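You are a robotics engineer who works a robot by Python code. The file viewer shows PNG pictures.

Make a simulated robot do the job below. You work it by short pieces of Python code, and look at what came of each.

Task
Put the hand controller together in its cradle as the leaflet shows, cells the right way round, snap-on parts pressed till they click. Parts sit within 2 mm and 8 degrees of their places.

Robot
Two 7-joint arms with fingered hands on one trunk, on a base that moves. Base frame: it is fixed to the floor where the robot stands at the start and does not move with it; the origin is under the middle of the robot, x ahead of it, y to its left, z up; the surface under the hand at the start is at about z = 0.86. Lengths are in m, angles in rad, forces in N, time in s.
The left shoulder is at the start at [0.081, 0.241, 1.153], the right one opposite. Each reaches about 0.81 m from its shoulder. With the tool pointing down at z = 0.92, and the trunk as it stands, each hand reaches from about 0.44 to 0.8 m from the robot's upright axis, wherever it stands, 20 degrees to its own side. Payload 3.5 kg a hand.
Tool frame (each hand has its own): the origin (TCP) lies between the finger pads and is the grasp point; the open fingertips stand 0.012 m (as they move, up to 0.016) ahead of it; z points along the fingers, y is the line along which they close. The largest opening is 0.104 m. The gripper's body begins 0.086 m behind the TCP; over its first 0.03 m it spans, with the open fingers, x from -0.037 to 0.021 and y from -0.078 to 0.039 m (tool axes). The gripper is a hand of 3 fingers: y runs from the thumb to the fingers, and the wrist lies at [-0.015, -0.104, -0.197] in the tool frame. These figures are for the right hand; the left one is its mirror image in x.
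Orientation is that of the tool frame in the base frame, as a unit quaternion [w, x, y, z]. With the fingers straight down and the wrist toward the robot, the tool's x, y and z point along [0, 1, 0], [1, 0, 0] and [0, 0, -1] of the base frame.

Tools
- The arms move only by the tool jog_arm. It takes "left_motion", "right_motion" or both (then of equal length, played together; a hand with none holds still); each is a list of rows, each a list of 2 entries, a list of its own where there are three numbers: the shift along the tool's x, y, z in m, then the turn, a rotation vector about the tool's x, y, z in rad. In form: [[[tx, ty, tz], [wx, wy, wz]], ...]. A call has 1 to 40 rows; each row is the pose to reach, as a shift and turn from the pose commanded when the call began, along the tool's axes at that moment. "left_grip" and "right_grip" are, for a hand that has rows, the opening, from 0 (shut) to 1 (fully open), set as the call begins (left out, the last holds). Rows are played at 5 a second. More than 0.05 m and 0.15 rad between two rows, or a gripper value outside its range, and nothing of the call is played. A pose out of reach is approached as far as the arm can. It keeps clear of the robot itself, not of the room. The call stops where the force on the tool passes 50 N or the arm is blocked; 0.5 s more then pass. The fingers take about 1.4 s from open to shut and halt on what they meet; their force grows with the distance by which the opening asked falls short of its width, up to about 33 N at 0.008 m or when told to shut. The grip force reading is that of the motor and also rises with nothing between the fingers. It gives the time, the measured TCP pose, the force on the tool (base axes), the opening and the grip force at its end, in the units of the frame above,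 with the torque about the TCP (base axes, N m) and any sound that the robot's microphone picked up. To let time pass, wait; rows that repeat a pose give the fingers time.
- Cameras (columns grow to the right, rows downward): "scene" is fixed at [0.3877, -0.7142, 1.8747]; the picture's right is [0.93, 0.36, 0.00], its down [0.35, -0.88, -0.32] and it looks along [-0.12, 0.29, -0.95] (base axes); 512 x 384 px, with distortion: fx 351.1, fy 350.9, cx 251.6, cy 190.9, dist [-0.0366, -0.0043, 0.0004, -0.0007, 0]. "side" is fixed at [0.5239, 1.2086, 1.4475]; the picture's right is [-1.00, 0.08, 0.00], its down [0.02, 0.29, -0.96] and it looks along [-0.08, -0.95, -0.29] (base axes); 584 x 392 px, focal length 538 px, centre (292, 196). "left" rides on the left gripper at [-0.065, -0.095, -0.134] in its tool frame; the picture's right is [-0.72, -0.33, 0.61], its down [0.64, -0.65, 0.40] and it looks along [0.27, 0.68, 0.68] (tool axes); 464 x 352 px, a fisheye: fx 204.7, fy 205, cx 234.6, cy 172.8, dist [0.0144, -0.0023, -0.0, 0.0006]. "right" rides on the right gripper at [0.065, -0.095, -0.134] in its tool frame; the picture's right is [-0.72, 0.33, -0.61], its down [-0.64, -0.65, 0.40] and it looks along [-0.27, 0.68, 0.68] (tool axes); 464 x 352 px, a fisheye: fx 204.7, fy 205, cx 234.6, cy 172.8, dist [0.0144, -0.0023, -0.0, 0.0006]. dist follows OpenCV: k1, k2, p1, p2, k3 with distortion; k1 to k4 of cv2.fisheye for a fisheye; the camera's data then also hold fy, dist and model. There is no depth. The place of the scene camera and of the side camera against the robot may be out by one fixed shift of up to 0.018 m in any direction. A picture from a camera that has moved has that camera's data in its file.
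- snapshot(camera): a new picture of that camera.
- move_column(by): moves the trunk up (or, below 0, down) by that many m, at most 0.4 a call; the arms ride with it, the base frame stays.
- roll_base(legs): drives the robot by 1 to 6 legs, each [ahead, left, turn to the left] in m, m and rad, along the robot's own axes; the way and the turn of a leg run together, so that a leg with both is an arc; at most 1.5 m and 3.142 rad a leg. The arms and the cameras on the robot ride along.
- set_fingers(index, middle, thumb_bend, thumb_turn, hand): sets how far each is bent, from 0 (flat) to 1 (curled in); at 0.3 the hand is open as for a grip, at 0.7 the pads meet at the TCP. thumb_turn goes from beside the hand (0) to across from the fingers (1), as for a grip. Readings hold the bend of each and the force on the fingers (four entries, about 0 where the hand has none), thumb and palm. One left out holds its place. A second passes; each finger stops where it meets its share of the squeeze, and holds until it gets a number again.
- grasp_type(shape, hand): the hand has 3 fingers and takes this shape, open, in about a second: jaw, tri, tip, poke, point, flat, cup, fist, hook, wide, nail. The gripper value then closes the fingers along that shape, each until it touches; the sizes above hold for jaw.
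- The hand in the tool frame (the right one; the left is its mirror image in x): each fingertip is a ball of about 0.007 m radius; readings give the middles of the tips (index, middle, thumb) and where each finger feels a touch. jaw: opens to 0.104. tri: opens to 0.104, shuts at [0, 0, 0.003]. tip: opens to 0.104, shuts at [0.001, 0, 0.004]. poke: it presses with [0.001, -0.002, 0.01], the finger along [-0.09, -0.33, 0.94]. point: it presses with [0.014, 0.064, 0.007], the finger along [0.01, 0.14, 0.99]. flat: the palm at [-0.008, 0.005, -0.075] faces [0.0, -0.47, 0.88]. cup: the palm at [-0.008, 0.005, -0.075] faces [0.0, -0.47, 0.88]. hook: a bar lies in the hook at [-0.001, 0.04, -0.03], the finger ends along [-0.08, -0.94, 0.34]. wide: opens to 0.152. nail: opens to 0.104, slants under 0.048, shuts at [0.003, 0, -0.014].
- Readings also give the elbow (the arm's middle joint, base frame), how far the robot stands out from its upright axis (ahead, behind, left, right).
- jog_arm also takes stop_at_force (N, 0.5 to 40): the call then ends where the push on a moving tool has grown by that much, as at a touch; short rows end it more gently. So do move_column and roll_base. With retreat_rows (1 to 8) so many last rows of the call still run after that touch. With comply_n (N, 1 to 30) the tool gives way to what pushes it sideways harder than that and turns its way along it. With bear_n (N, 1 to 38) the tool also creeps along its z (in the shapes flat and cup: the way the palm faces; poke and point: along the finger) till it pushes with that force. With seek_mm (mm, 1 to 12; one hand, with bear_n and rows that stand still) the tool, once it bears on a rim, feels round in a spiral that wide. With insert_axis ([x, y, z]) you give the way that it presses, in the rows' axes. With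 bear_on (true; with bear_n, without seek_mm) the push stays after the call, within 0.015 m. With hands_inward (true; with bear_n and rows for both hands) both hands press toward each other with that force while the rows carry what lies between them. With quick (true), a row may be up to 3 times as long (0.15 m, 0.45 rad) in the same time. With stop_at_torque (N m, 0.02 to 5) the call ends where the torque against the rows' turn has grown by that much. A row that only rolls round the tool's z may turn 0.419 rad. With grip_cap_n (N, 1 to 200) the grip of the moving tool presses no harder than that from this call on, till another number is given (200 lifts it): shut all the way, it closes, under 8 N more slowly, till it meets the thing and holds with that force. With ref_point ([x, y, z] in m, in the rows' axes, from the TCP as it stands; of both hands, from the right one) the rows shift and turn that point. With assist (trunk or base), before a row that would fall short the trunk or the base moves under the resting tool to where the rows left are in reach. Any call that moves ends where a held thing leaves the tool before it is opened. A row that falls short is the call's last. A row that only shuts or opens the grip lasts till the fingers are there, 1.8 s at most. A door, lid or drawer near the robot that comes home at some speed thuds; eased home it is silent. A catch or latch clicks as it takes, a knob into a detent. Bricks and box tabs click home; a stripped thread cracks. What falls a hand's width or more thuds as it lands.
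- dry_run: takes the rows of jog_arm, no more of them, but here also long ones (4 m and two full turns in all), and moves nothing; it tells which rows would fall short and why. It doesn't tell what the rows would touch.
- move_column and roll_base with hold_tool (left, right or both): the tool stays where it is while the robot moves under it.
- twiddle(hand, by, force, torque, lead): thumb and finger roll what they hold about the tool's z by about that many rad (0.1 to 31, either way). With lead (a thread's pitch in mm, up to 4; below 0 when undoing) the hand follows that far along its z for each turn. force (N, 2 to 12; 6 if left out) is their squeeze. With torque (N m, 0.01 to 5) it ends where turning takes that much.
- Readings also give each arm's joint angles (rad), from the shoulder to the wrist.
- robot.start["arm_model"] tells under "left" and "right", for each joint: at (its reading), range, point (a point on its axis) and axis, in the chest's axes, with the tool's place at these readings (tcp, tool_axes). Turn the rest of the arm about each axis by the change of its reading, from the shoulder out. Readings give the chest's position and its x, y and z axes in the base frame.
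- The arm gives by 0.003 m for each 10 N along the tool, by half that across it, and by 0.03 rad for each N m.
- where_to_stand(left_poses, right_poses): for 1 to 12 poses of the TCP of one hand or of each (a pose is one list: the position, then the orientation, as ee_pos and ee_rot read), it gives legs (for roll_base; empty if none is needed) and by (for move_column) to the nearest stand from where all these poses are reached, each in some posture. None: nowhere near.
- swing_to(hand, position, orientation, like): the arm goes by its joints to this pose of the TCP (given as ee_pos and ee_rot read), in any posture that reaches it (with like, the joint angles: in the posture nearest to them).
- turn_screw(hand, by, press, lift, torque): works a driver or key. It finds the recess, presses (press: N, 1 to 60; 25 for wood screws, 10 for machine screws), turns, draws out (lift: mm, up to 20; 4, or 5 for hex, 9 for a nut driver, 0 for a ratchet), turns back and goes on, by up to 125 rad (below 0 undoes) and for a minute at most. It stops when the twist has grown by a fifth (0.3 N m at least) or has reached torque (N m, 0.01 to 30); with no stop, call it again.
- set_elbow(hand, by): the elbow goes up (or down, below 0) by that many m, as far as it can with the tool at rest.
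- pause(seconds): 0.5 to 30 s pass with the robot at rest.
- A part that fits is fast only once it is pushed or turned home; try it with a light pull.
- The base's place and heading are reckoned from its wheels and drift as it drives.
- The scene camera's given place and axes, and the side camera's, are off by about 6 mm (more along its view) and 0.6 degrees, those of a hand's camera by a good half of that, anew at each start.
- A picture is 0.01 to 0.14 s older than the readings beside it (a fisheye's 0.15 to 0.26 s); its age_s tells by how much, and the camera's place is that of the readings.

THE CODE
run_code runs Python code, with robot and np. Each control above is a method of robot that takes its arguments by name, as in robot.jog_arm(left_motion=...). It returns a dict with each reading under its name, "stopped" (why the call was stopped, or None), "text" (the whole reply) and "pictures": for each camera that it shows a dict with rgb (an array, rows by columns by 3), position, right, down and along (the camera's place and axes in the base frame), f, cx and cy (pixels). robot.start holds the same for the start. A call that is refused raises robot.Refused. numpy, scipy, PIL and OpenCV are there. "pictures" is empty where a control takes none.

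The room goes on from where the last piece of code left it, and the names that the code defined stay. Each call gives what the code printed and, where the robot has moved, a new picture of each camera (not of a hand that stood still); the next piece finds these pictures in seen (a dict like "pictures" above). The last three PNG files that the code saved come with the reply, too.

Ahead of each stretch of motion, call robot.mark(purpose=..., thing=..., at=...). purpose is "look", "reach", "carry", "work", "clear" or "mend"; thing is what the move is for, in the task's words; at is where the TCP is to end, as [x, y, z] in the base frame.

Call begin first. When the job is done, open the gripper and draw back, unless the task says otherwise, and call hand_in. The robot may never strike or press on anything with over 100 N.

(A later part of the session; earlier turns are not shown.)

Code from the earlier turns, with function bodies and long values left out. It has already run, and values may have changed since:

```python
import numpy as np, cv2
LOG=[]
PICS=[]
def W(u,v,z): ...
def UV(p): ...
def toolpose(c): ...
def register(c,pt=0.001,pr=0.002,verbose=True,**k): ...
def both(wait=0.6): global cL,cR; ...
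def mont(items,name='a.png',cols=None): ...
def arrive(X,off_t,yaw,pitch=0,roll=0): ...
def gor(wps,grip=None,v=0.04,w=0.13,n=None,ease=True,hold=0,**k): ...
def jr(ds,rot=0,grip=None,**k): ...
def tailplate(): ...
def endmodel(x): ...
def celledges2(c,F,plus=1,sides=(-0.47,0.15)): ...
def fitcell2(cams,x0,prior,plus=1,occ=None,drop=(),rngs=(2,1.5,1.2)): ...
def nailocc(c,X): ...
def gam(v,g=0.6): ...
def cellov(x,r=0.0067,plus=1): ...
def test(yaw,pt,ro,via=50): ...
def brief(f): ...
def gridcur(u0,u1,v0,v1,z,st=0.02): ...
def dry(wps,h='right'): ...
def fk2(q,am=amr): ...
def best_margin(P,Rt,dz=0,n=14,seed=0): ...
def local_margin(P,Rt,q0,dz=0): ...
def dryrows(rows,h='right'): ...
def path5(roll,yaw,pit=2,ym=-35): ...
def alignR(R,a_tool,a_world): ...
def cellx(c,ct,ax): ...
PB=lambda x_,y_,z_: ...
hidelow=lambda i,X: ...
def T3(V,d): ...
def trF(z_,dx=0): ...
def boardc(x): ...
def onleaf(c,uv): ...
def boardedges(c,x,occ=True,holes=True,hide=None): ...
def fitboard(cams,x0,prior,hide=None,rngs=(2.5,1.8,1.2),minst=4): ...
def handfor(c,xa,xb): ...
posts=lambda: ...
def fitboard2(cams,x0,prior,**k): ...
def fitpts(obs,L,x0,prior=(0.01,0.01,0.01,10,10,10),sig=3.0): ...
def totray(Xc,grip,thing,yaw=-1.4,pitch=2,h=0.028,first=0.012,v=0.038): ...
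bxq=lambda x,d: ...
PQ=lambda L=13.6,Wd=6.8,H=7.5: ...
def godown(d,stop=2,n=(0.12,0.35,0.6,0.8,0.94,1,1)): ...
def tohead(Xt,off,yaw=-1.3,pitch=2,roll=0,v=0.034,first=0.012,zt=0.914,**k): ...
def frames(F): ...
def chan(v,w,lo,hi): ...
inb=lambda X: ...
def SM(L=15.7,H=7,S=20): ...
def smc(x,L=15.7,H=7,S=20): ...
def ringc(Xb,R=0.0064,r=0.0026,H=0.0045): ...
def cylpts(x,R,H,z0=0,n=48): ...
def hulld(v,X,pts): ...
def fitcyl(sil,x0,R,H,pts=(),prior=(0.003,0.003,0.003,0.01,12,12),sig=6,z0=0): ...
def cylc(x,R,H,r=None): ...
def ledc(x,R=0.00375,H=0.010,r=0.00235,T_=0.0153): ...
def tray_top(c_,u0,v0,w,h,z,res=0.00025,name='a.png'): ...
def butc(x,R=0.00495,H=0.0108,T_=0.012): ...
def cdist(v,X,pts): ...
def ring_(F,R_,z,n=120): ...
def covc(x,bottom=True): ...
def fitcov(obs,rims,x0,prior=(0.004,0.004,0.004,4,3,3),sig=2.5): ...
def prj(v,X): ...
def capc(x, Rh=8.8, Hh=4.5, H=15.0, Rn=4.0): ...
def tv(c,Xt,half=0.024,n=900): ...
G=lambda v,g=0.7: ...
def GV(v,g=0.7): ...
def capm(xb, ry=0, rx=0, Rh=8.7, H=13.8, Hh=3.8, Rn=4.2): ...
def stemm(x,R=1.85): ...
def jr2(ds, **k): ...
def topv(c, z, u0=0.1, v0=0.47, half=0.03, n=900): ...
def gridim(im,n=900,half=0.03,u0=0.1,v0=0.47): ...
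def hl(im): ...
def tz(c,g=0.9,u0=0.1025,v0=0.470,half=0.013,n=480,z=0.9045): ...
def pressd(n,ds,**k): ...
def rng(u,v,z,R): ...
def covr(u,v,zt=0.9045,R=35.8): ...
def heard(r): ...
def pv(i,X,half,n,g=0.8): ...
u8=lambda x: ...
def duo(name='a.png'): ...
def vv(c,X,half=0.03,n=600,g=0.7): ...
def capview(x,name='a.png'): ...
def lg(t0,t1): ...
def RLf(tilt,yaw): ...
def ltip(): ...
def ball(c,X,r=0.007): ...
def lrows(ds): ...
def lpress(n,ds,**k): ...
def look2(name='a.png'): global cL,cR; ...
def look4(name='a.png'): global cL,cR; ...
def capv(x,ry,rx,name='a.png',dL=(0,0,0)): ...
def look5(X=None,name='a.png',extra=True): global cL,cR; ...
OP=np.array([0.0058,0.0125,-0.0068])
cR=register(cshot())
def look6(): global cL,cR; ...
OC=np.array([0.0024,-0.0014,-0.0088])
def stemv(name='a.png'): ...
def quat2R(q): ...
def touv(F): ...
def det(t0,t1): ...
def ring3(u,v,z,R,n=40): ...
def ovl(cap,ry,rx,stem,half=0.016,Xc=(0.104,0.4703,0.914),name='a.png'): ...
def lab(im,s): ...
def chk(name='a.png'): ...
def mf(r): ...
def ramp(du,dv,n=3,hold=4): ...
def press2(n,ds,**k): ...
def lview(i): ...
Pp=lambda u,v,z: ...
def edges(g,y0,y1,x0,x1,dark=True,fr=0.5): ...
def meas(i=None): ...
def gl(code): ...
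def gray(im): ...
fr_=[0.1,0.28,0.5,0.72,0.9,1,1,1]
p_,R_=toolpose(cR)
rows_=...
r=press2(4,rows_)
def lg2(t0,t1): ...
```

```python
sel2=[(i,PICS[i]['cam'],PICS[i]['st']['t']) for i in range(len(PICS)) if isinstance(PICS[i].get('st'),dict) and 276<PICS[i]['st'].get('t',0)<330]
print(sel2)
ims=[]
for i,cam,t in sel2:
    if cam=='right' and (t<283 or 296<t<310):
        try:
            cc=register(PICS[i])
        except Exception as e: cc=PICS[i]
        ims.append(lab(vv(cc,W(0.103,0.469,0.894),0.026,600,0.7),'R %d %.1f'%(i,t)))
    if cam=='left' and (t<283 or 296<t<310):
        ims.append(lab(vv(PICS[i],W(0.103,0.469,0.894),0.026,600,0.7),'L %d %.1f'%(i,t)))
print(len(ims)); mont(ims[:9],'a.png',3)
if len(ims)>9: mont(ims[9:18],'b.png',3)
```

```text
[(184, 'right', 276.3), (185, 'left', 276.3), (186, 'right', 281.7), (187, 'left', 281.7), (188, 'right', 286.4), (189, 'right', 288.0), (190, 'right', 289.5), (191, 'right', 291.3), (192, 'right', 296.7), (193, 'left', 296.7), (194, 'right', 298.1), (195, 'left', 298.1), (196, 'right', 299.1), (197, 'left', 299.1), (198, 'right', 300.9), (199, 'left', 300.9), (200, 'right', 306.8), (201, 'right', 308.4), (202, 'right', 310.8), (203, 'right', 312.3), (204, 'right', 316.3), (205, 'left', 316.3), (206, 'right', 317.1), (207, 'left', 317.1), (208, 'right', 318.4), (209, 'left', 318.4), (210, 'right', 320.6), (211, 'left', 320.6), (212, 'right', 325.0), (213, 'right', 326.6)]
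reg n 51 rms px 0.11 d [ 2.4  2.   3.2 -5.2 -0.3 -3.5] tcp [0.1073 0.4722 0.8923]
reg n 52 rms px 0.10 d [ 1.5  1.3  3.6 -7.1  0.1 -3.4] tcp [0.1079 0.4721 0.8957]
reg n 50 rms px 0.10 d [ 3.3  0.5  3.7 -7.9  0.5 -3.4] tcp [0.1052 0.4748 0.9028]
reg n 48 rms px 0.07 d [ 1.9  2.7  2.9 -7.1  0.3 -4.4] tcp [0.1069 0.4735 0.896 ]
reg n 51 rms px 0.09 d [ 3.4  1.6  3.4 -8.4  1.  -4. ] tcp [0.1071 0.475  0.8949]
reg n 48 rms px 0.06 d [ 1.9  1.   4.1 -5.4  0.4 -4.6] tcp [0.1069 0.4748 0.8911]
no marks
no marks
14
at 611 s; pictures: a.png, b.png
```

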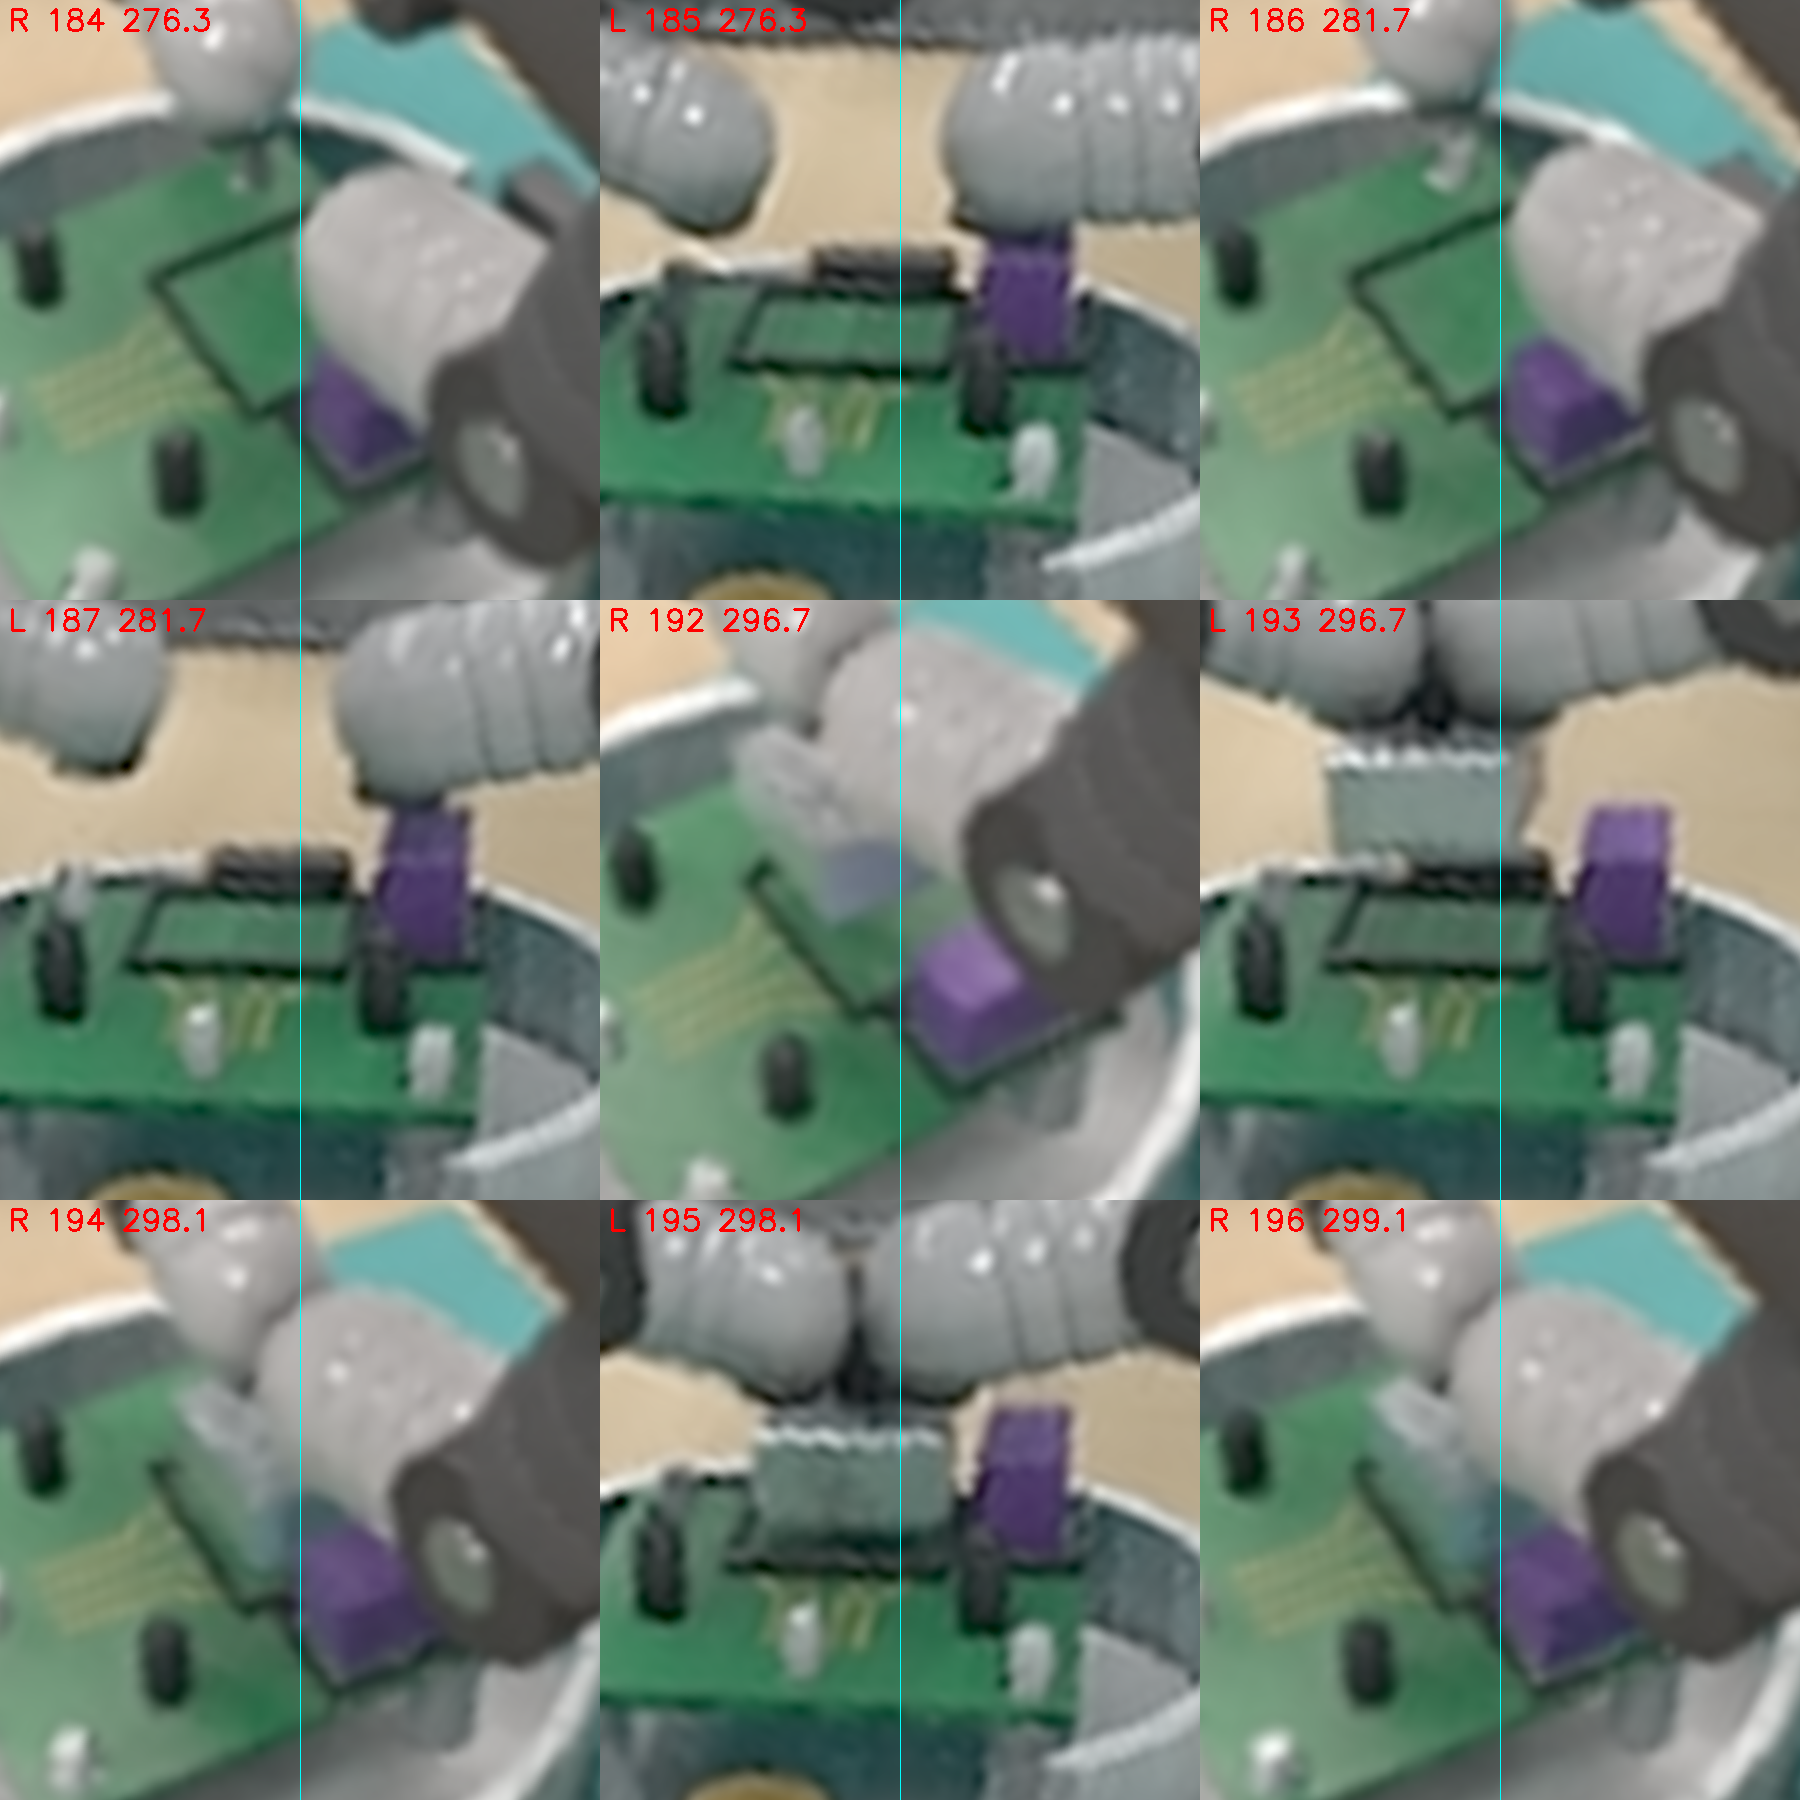

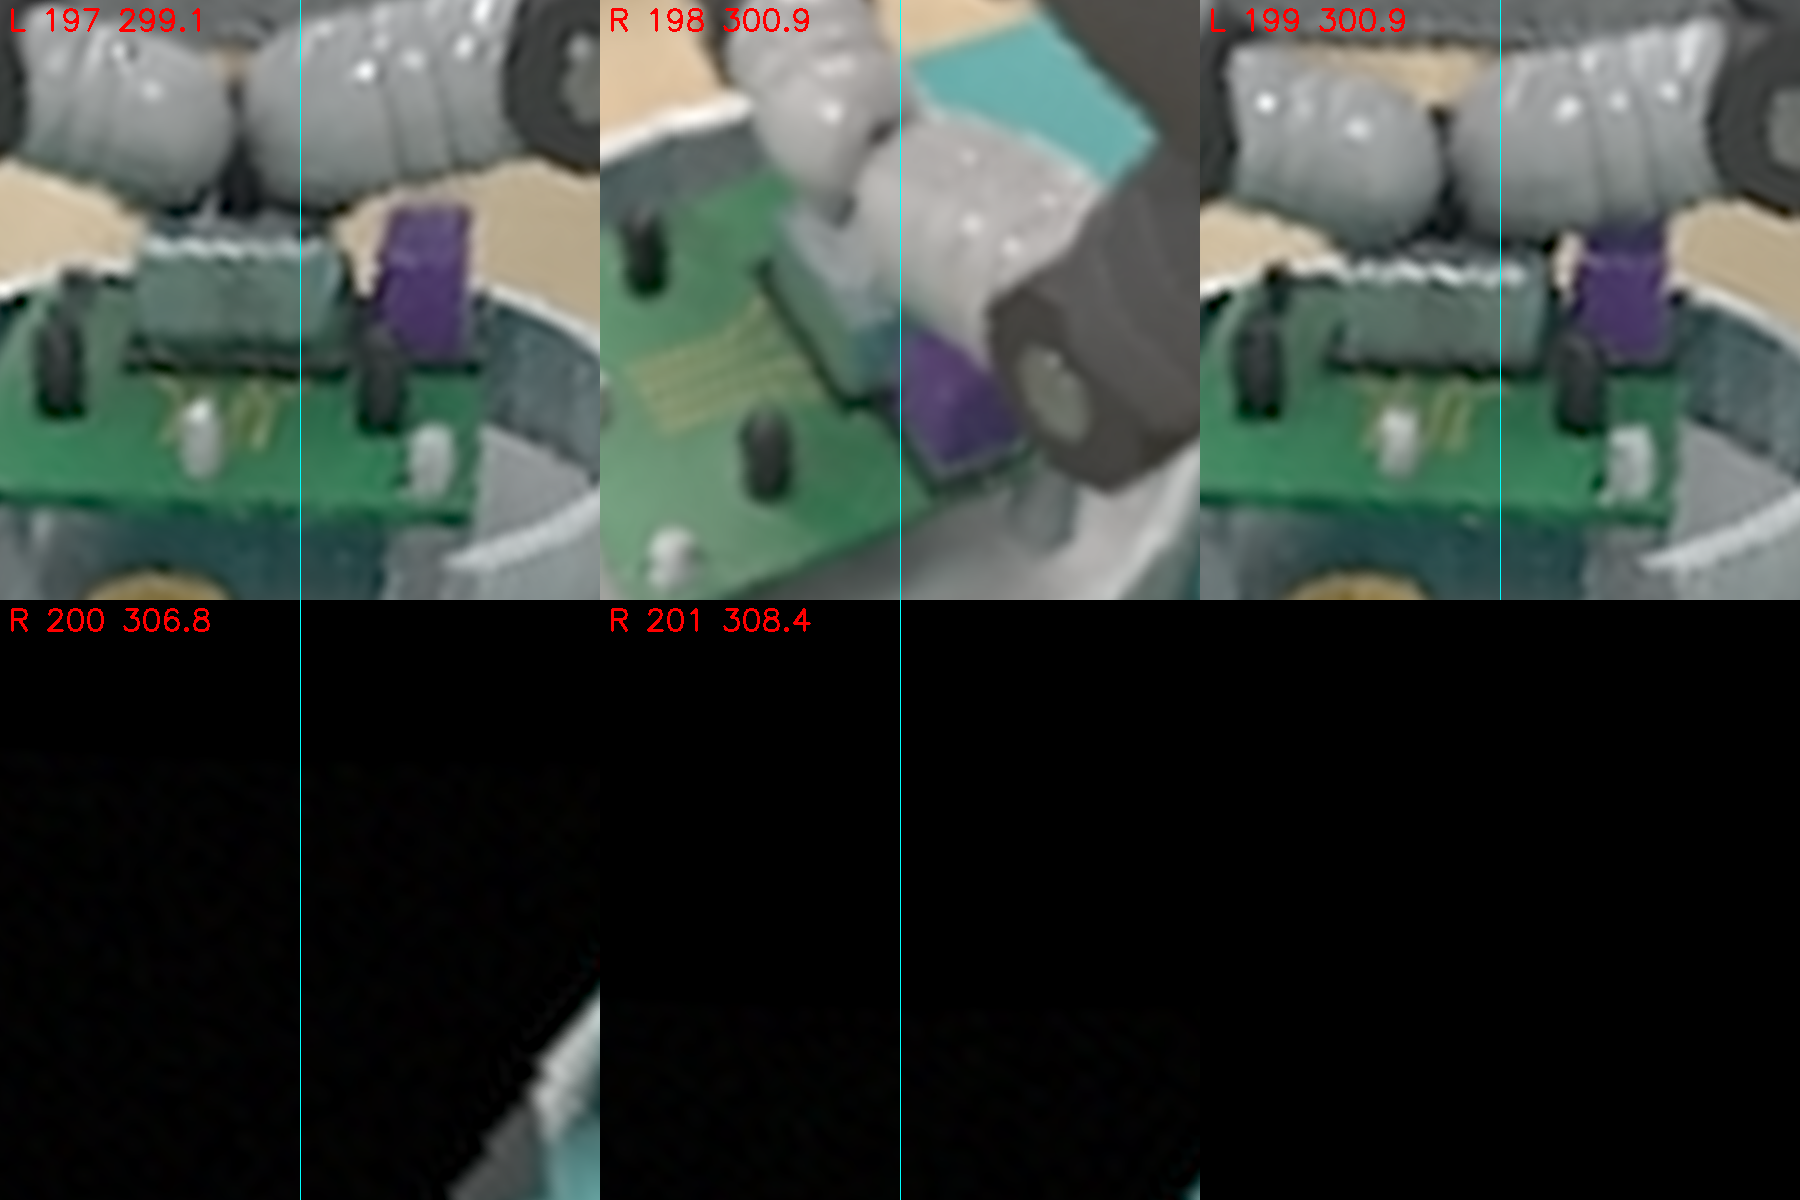

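```python
p,R=arrive(W(0.1044,0.4696,0.9169+0.0125),OC,-1.4,0,0); print(UV(p))
robot.mark(purpose='mend',thing='stick module',at=[float(a) for a in p])
r=jr([(0,0,0.0012),(0,0,0.003),(0,0,0.0055),(0,0.001,0.008)]); print(heard(r))
r=gor([(p,R)],grip=0.24,v=0.012,hold=2); print(heard(r))
chk(); meas()
```

```text
[0.1068 0.4709 0.9206]
t 612.4 uvz [0.1098 0.4568 0.9192] ang [-1.4 -0.2 -6.5] F [ 0.5 -0.9 -0.6] open 0.0057 ff 0.0 0.0 0.0 
[]
t 613.7 uvz [0.1063 0.47   0.9208] ang [-1.6  0.2  0. ] F [-0.8 -1.2  0. ] open 0.0244 ff 0.0 0.0 0.0 
[]
reg n 48 rms px 0.10 d [-0.5  0.5  0.3 -1.7  1.3 -1. ] tcp [0.1069 0.4705 0.9196]
   reg ang [-1.55 -0.01  0.  ] cam [0.1065 0.4709 0.9202]
   OP [0.1015 0.4831 0.9264]
   v: board -0.46  neck-board -0.62  head-board -0.75 (w 17.6)
at 614 s; pictures: scene, right, side, a.png
```

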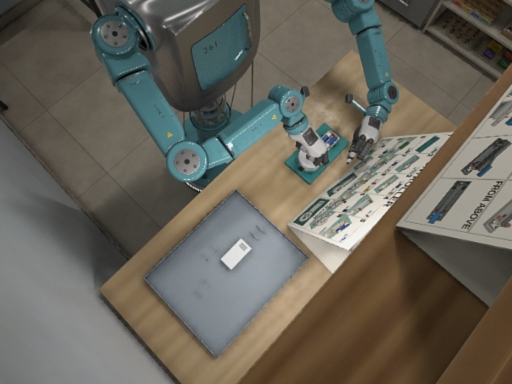

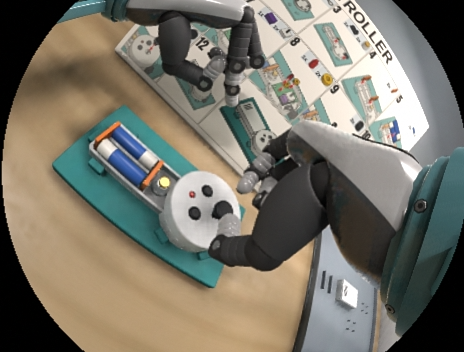

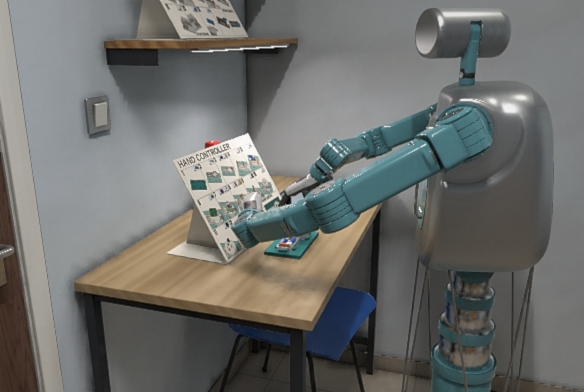

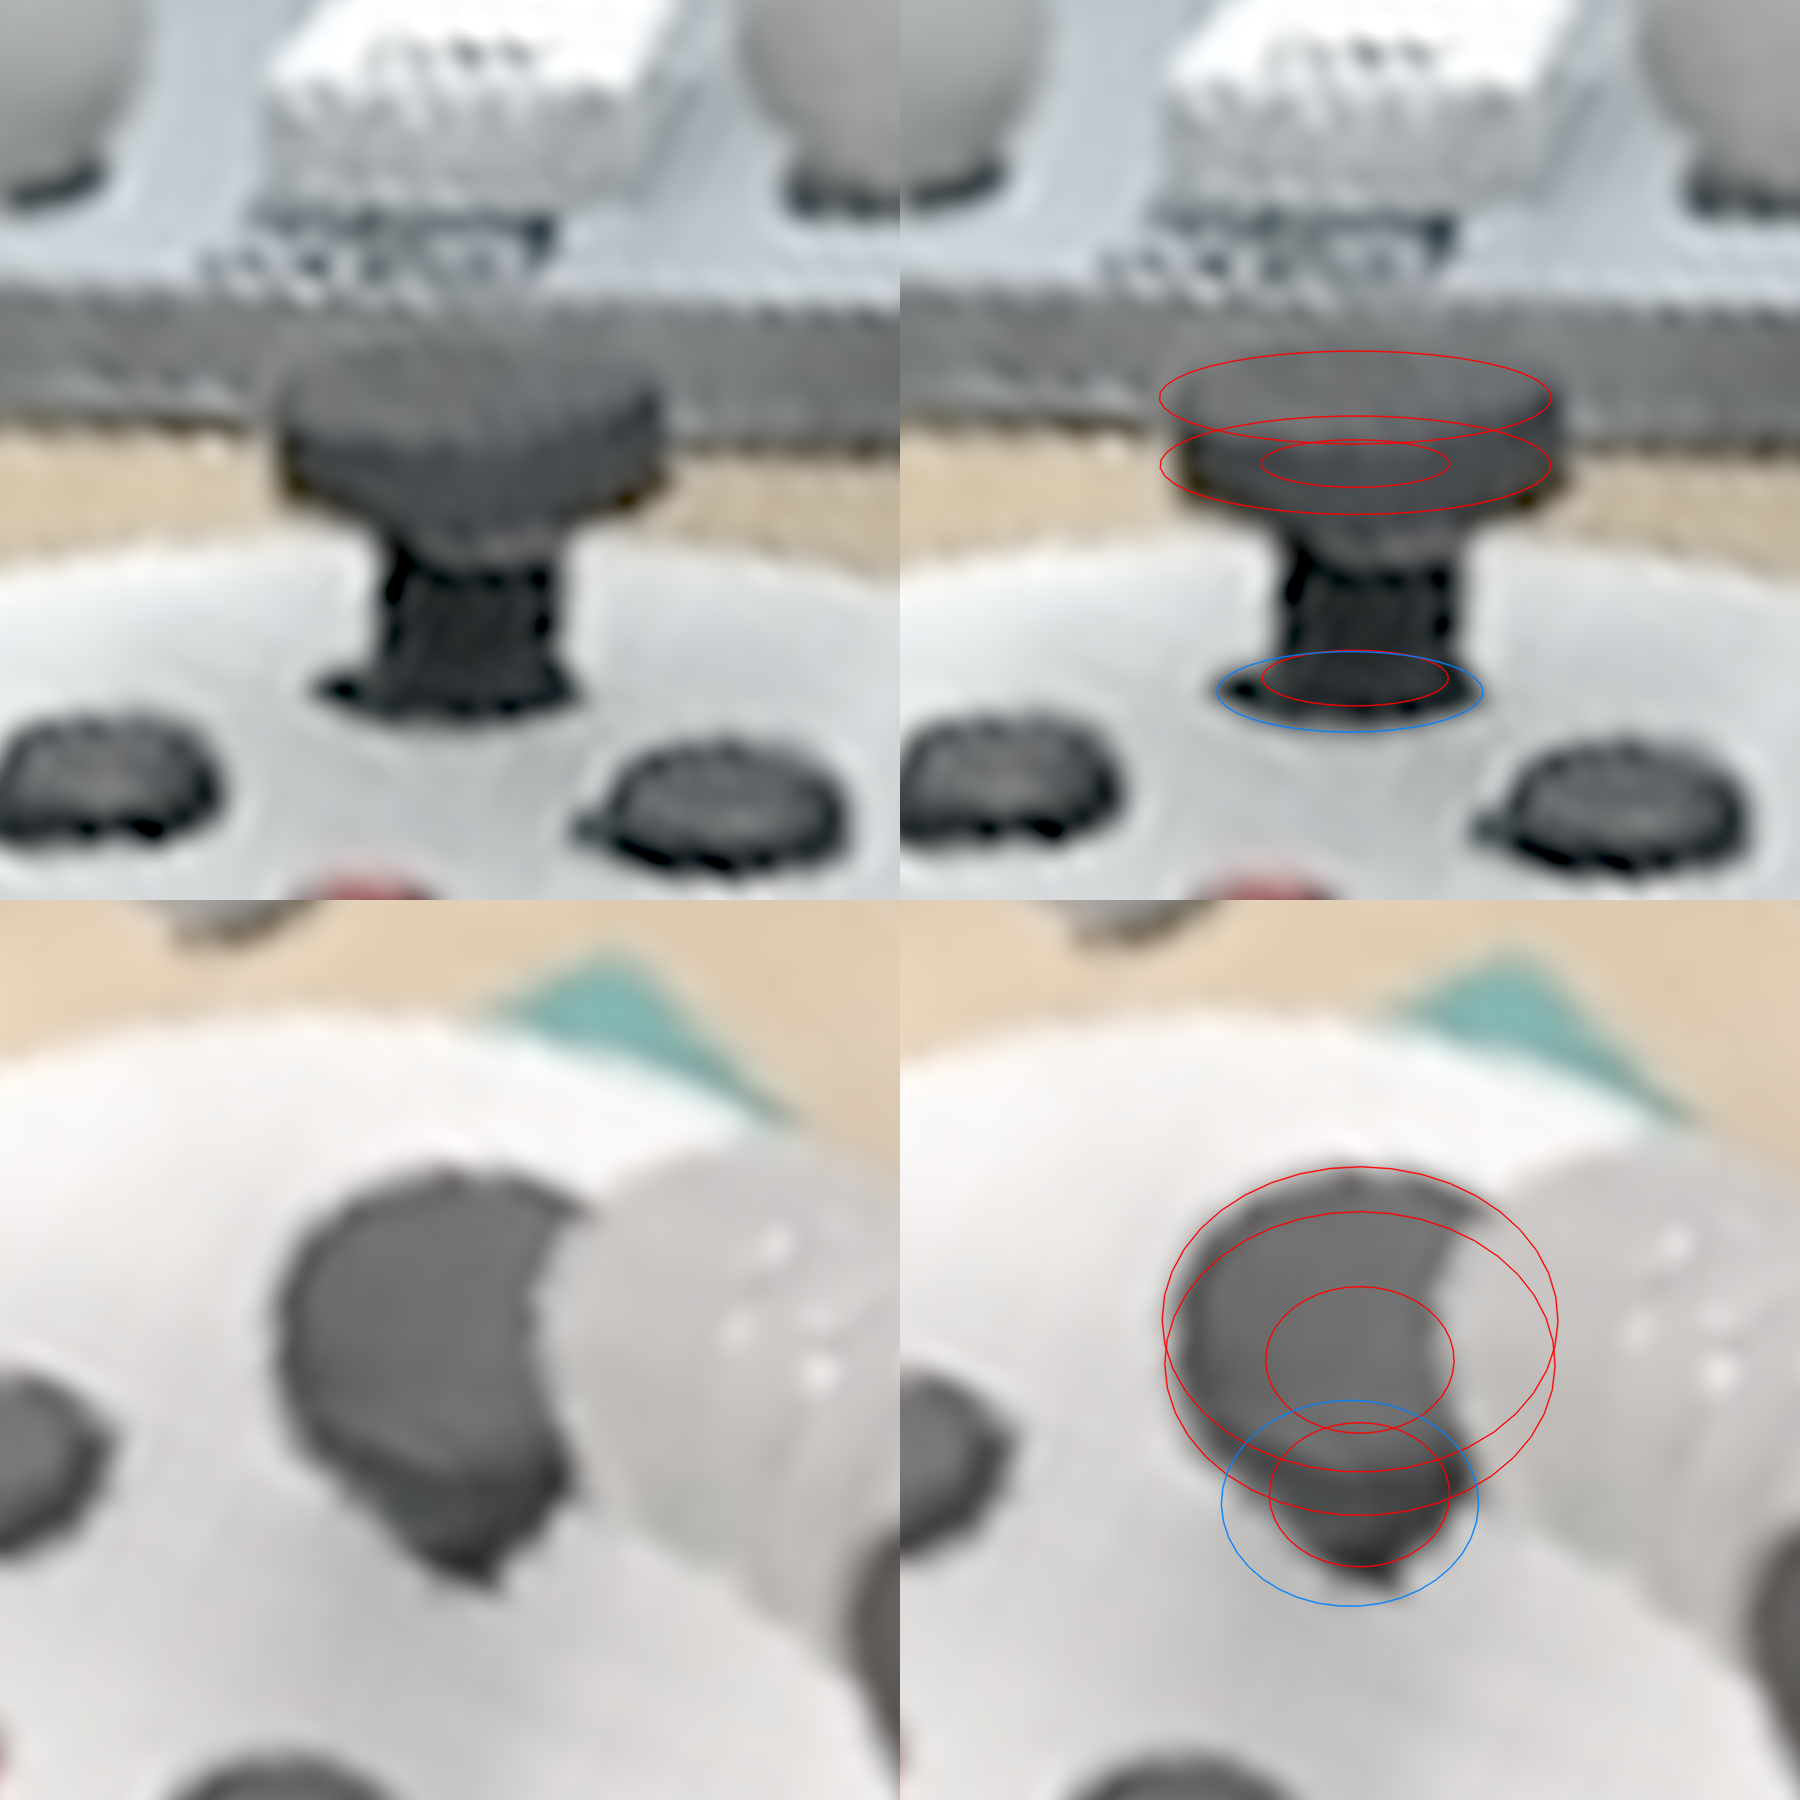

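```python
robot.mark(purpose='mend',thing='stick module',at=[float(a) for a in W(0.107,0.4711,0.9078)])
r=godown([0.0001,0.0006,-0.0118],stop=3); print(heard(r))
both(0.4); p_,R_=toolpose(cR); e=np.array([0.107,0.4711,0.9078])-UV(p_); print(e)
r=jr([tuple(np.clip(e,-0.001,0.001))]*2,grip=0,grip_cap_n=4); print(heard(r),mf(r))
chk(); meas()
```

```text
t 615.3 uvz [0.1063 0.47   0.9086] ang [-1.6  0.2  0. ] F [0.3 0.  0.3] open 0.0244 ff 0.0 0.1 0.1 
[]
reg n 47 rms px 0.11 d [ 0.2 -0.1  0.8 -2.   0.2  0.3] tcp [0.1071 0.4716 0.9081]
   reg ang [-1.56 -0.01 -0.01] cam [0.1066 0.4713 0.9085]
[-0.0001 -0.0005 -0.0003]
t 616.9 uvz [0.106  0.4696 0.9084] ang [-1.6  0.   0. ] F [-0.1 -0.7  1.2] open 0.0122 ff 4.7 0.1 4.6 
[] None
reg n 47 rms px 0.10 d [-0.1  0.1  0.8 -1.9 -0.4 -0.5] tcp [0.1067 0.4712 0.9077]
   reg ang [-1.5  -0.04 -0.01] cam [0.1063 0.4709 0.9084]
   OP [0.1012 0.4838 0.9145]
   v: board -0.26  neck-board -0.22  head-board -0.11 (w 17.4)
at 617 s; pictures: scene, right, side, a.png
```

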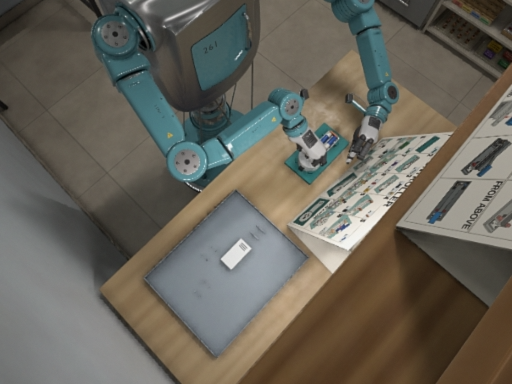

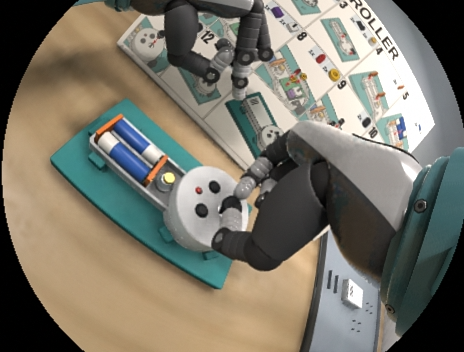

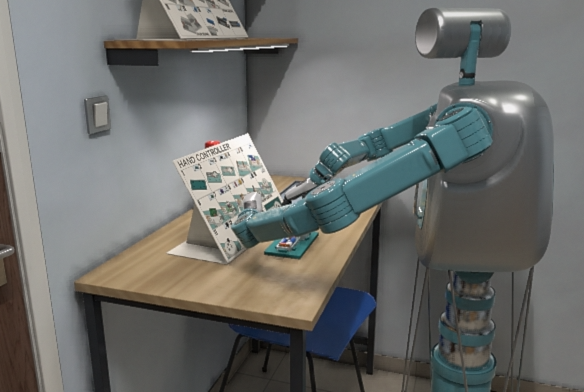

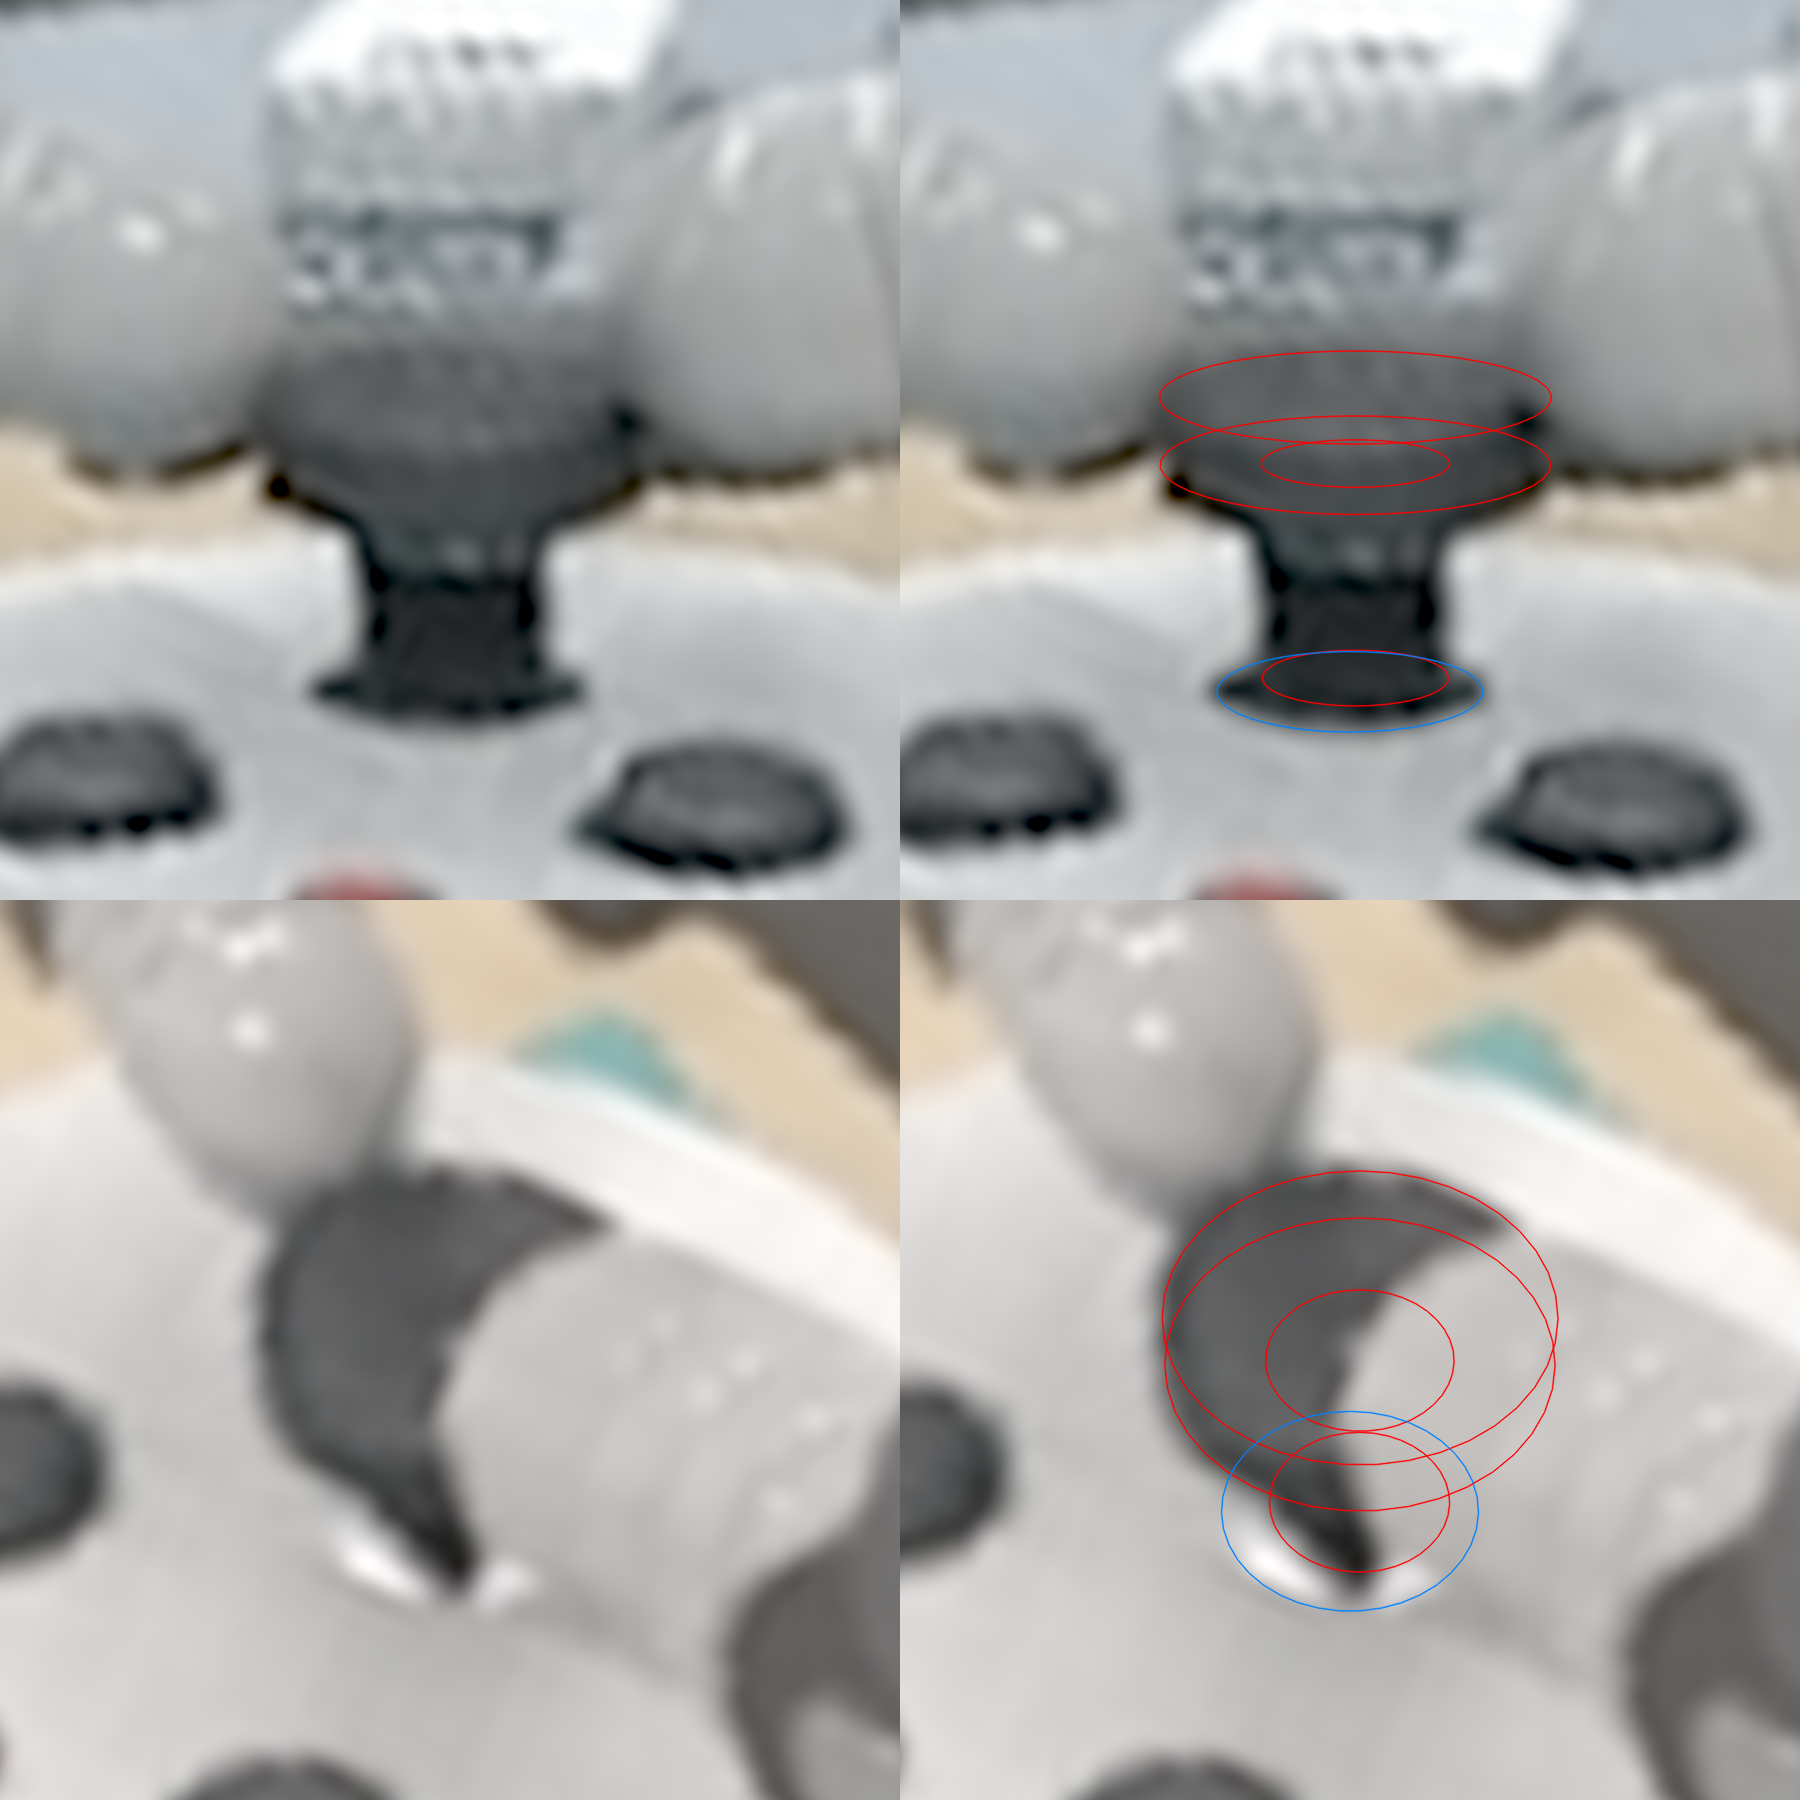

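```python
robot.mark(purpose='work',thing='stick module',at=[float(a) for a in W(0.107,0.4711,0.9068)])
r=pressd(4.5,ramp(0,0.0001,2,4)); print(heard(r), mf(r))
chk(); meas()
```

```text
t 618.3 uvz [0.106  0.47   0.9083] ang [-1.6 -0.   0.2] F [0.3 0.  4.1] open 0.0116 ff 6.0 0.0 6.0 
[] [ 0.17 -0.06  4.09]
reg n 47 rms px 0.10 d [ 0.1 -0.1  0.8 -1.9 -0.1  0.1] tcp [0.1066 0.4716 0.9077]
   reg ang [-1.54 -0.08  0.08] cam [0.1062 0.4712 0.9082]
   OP [0.1012 0.4842 0.9145]
   v: board -0.34  neck-board -0.03  head-board -0.08 (w 17.1)
at 618 s; pictures: scene, side, a.png
```

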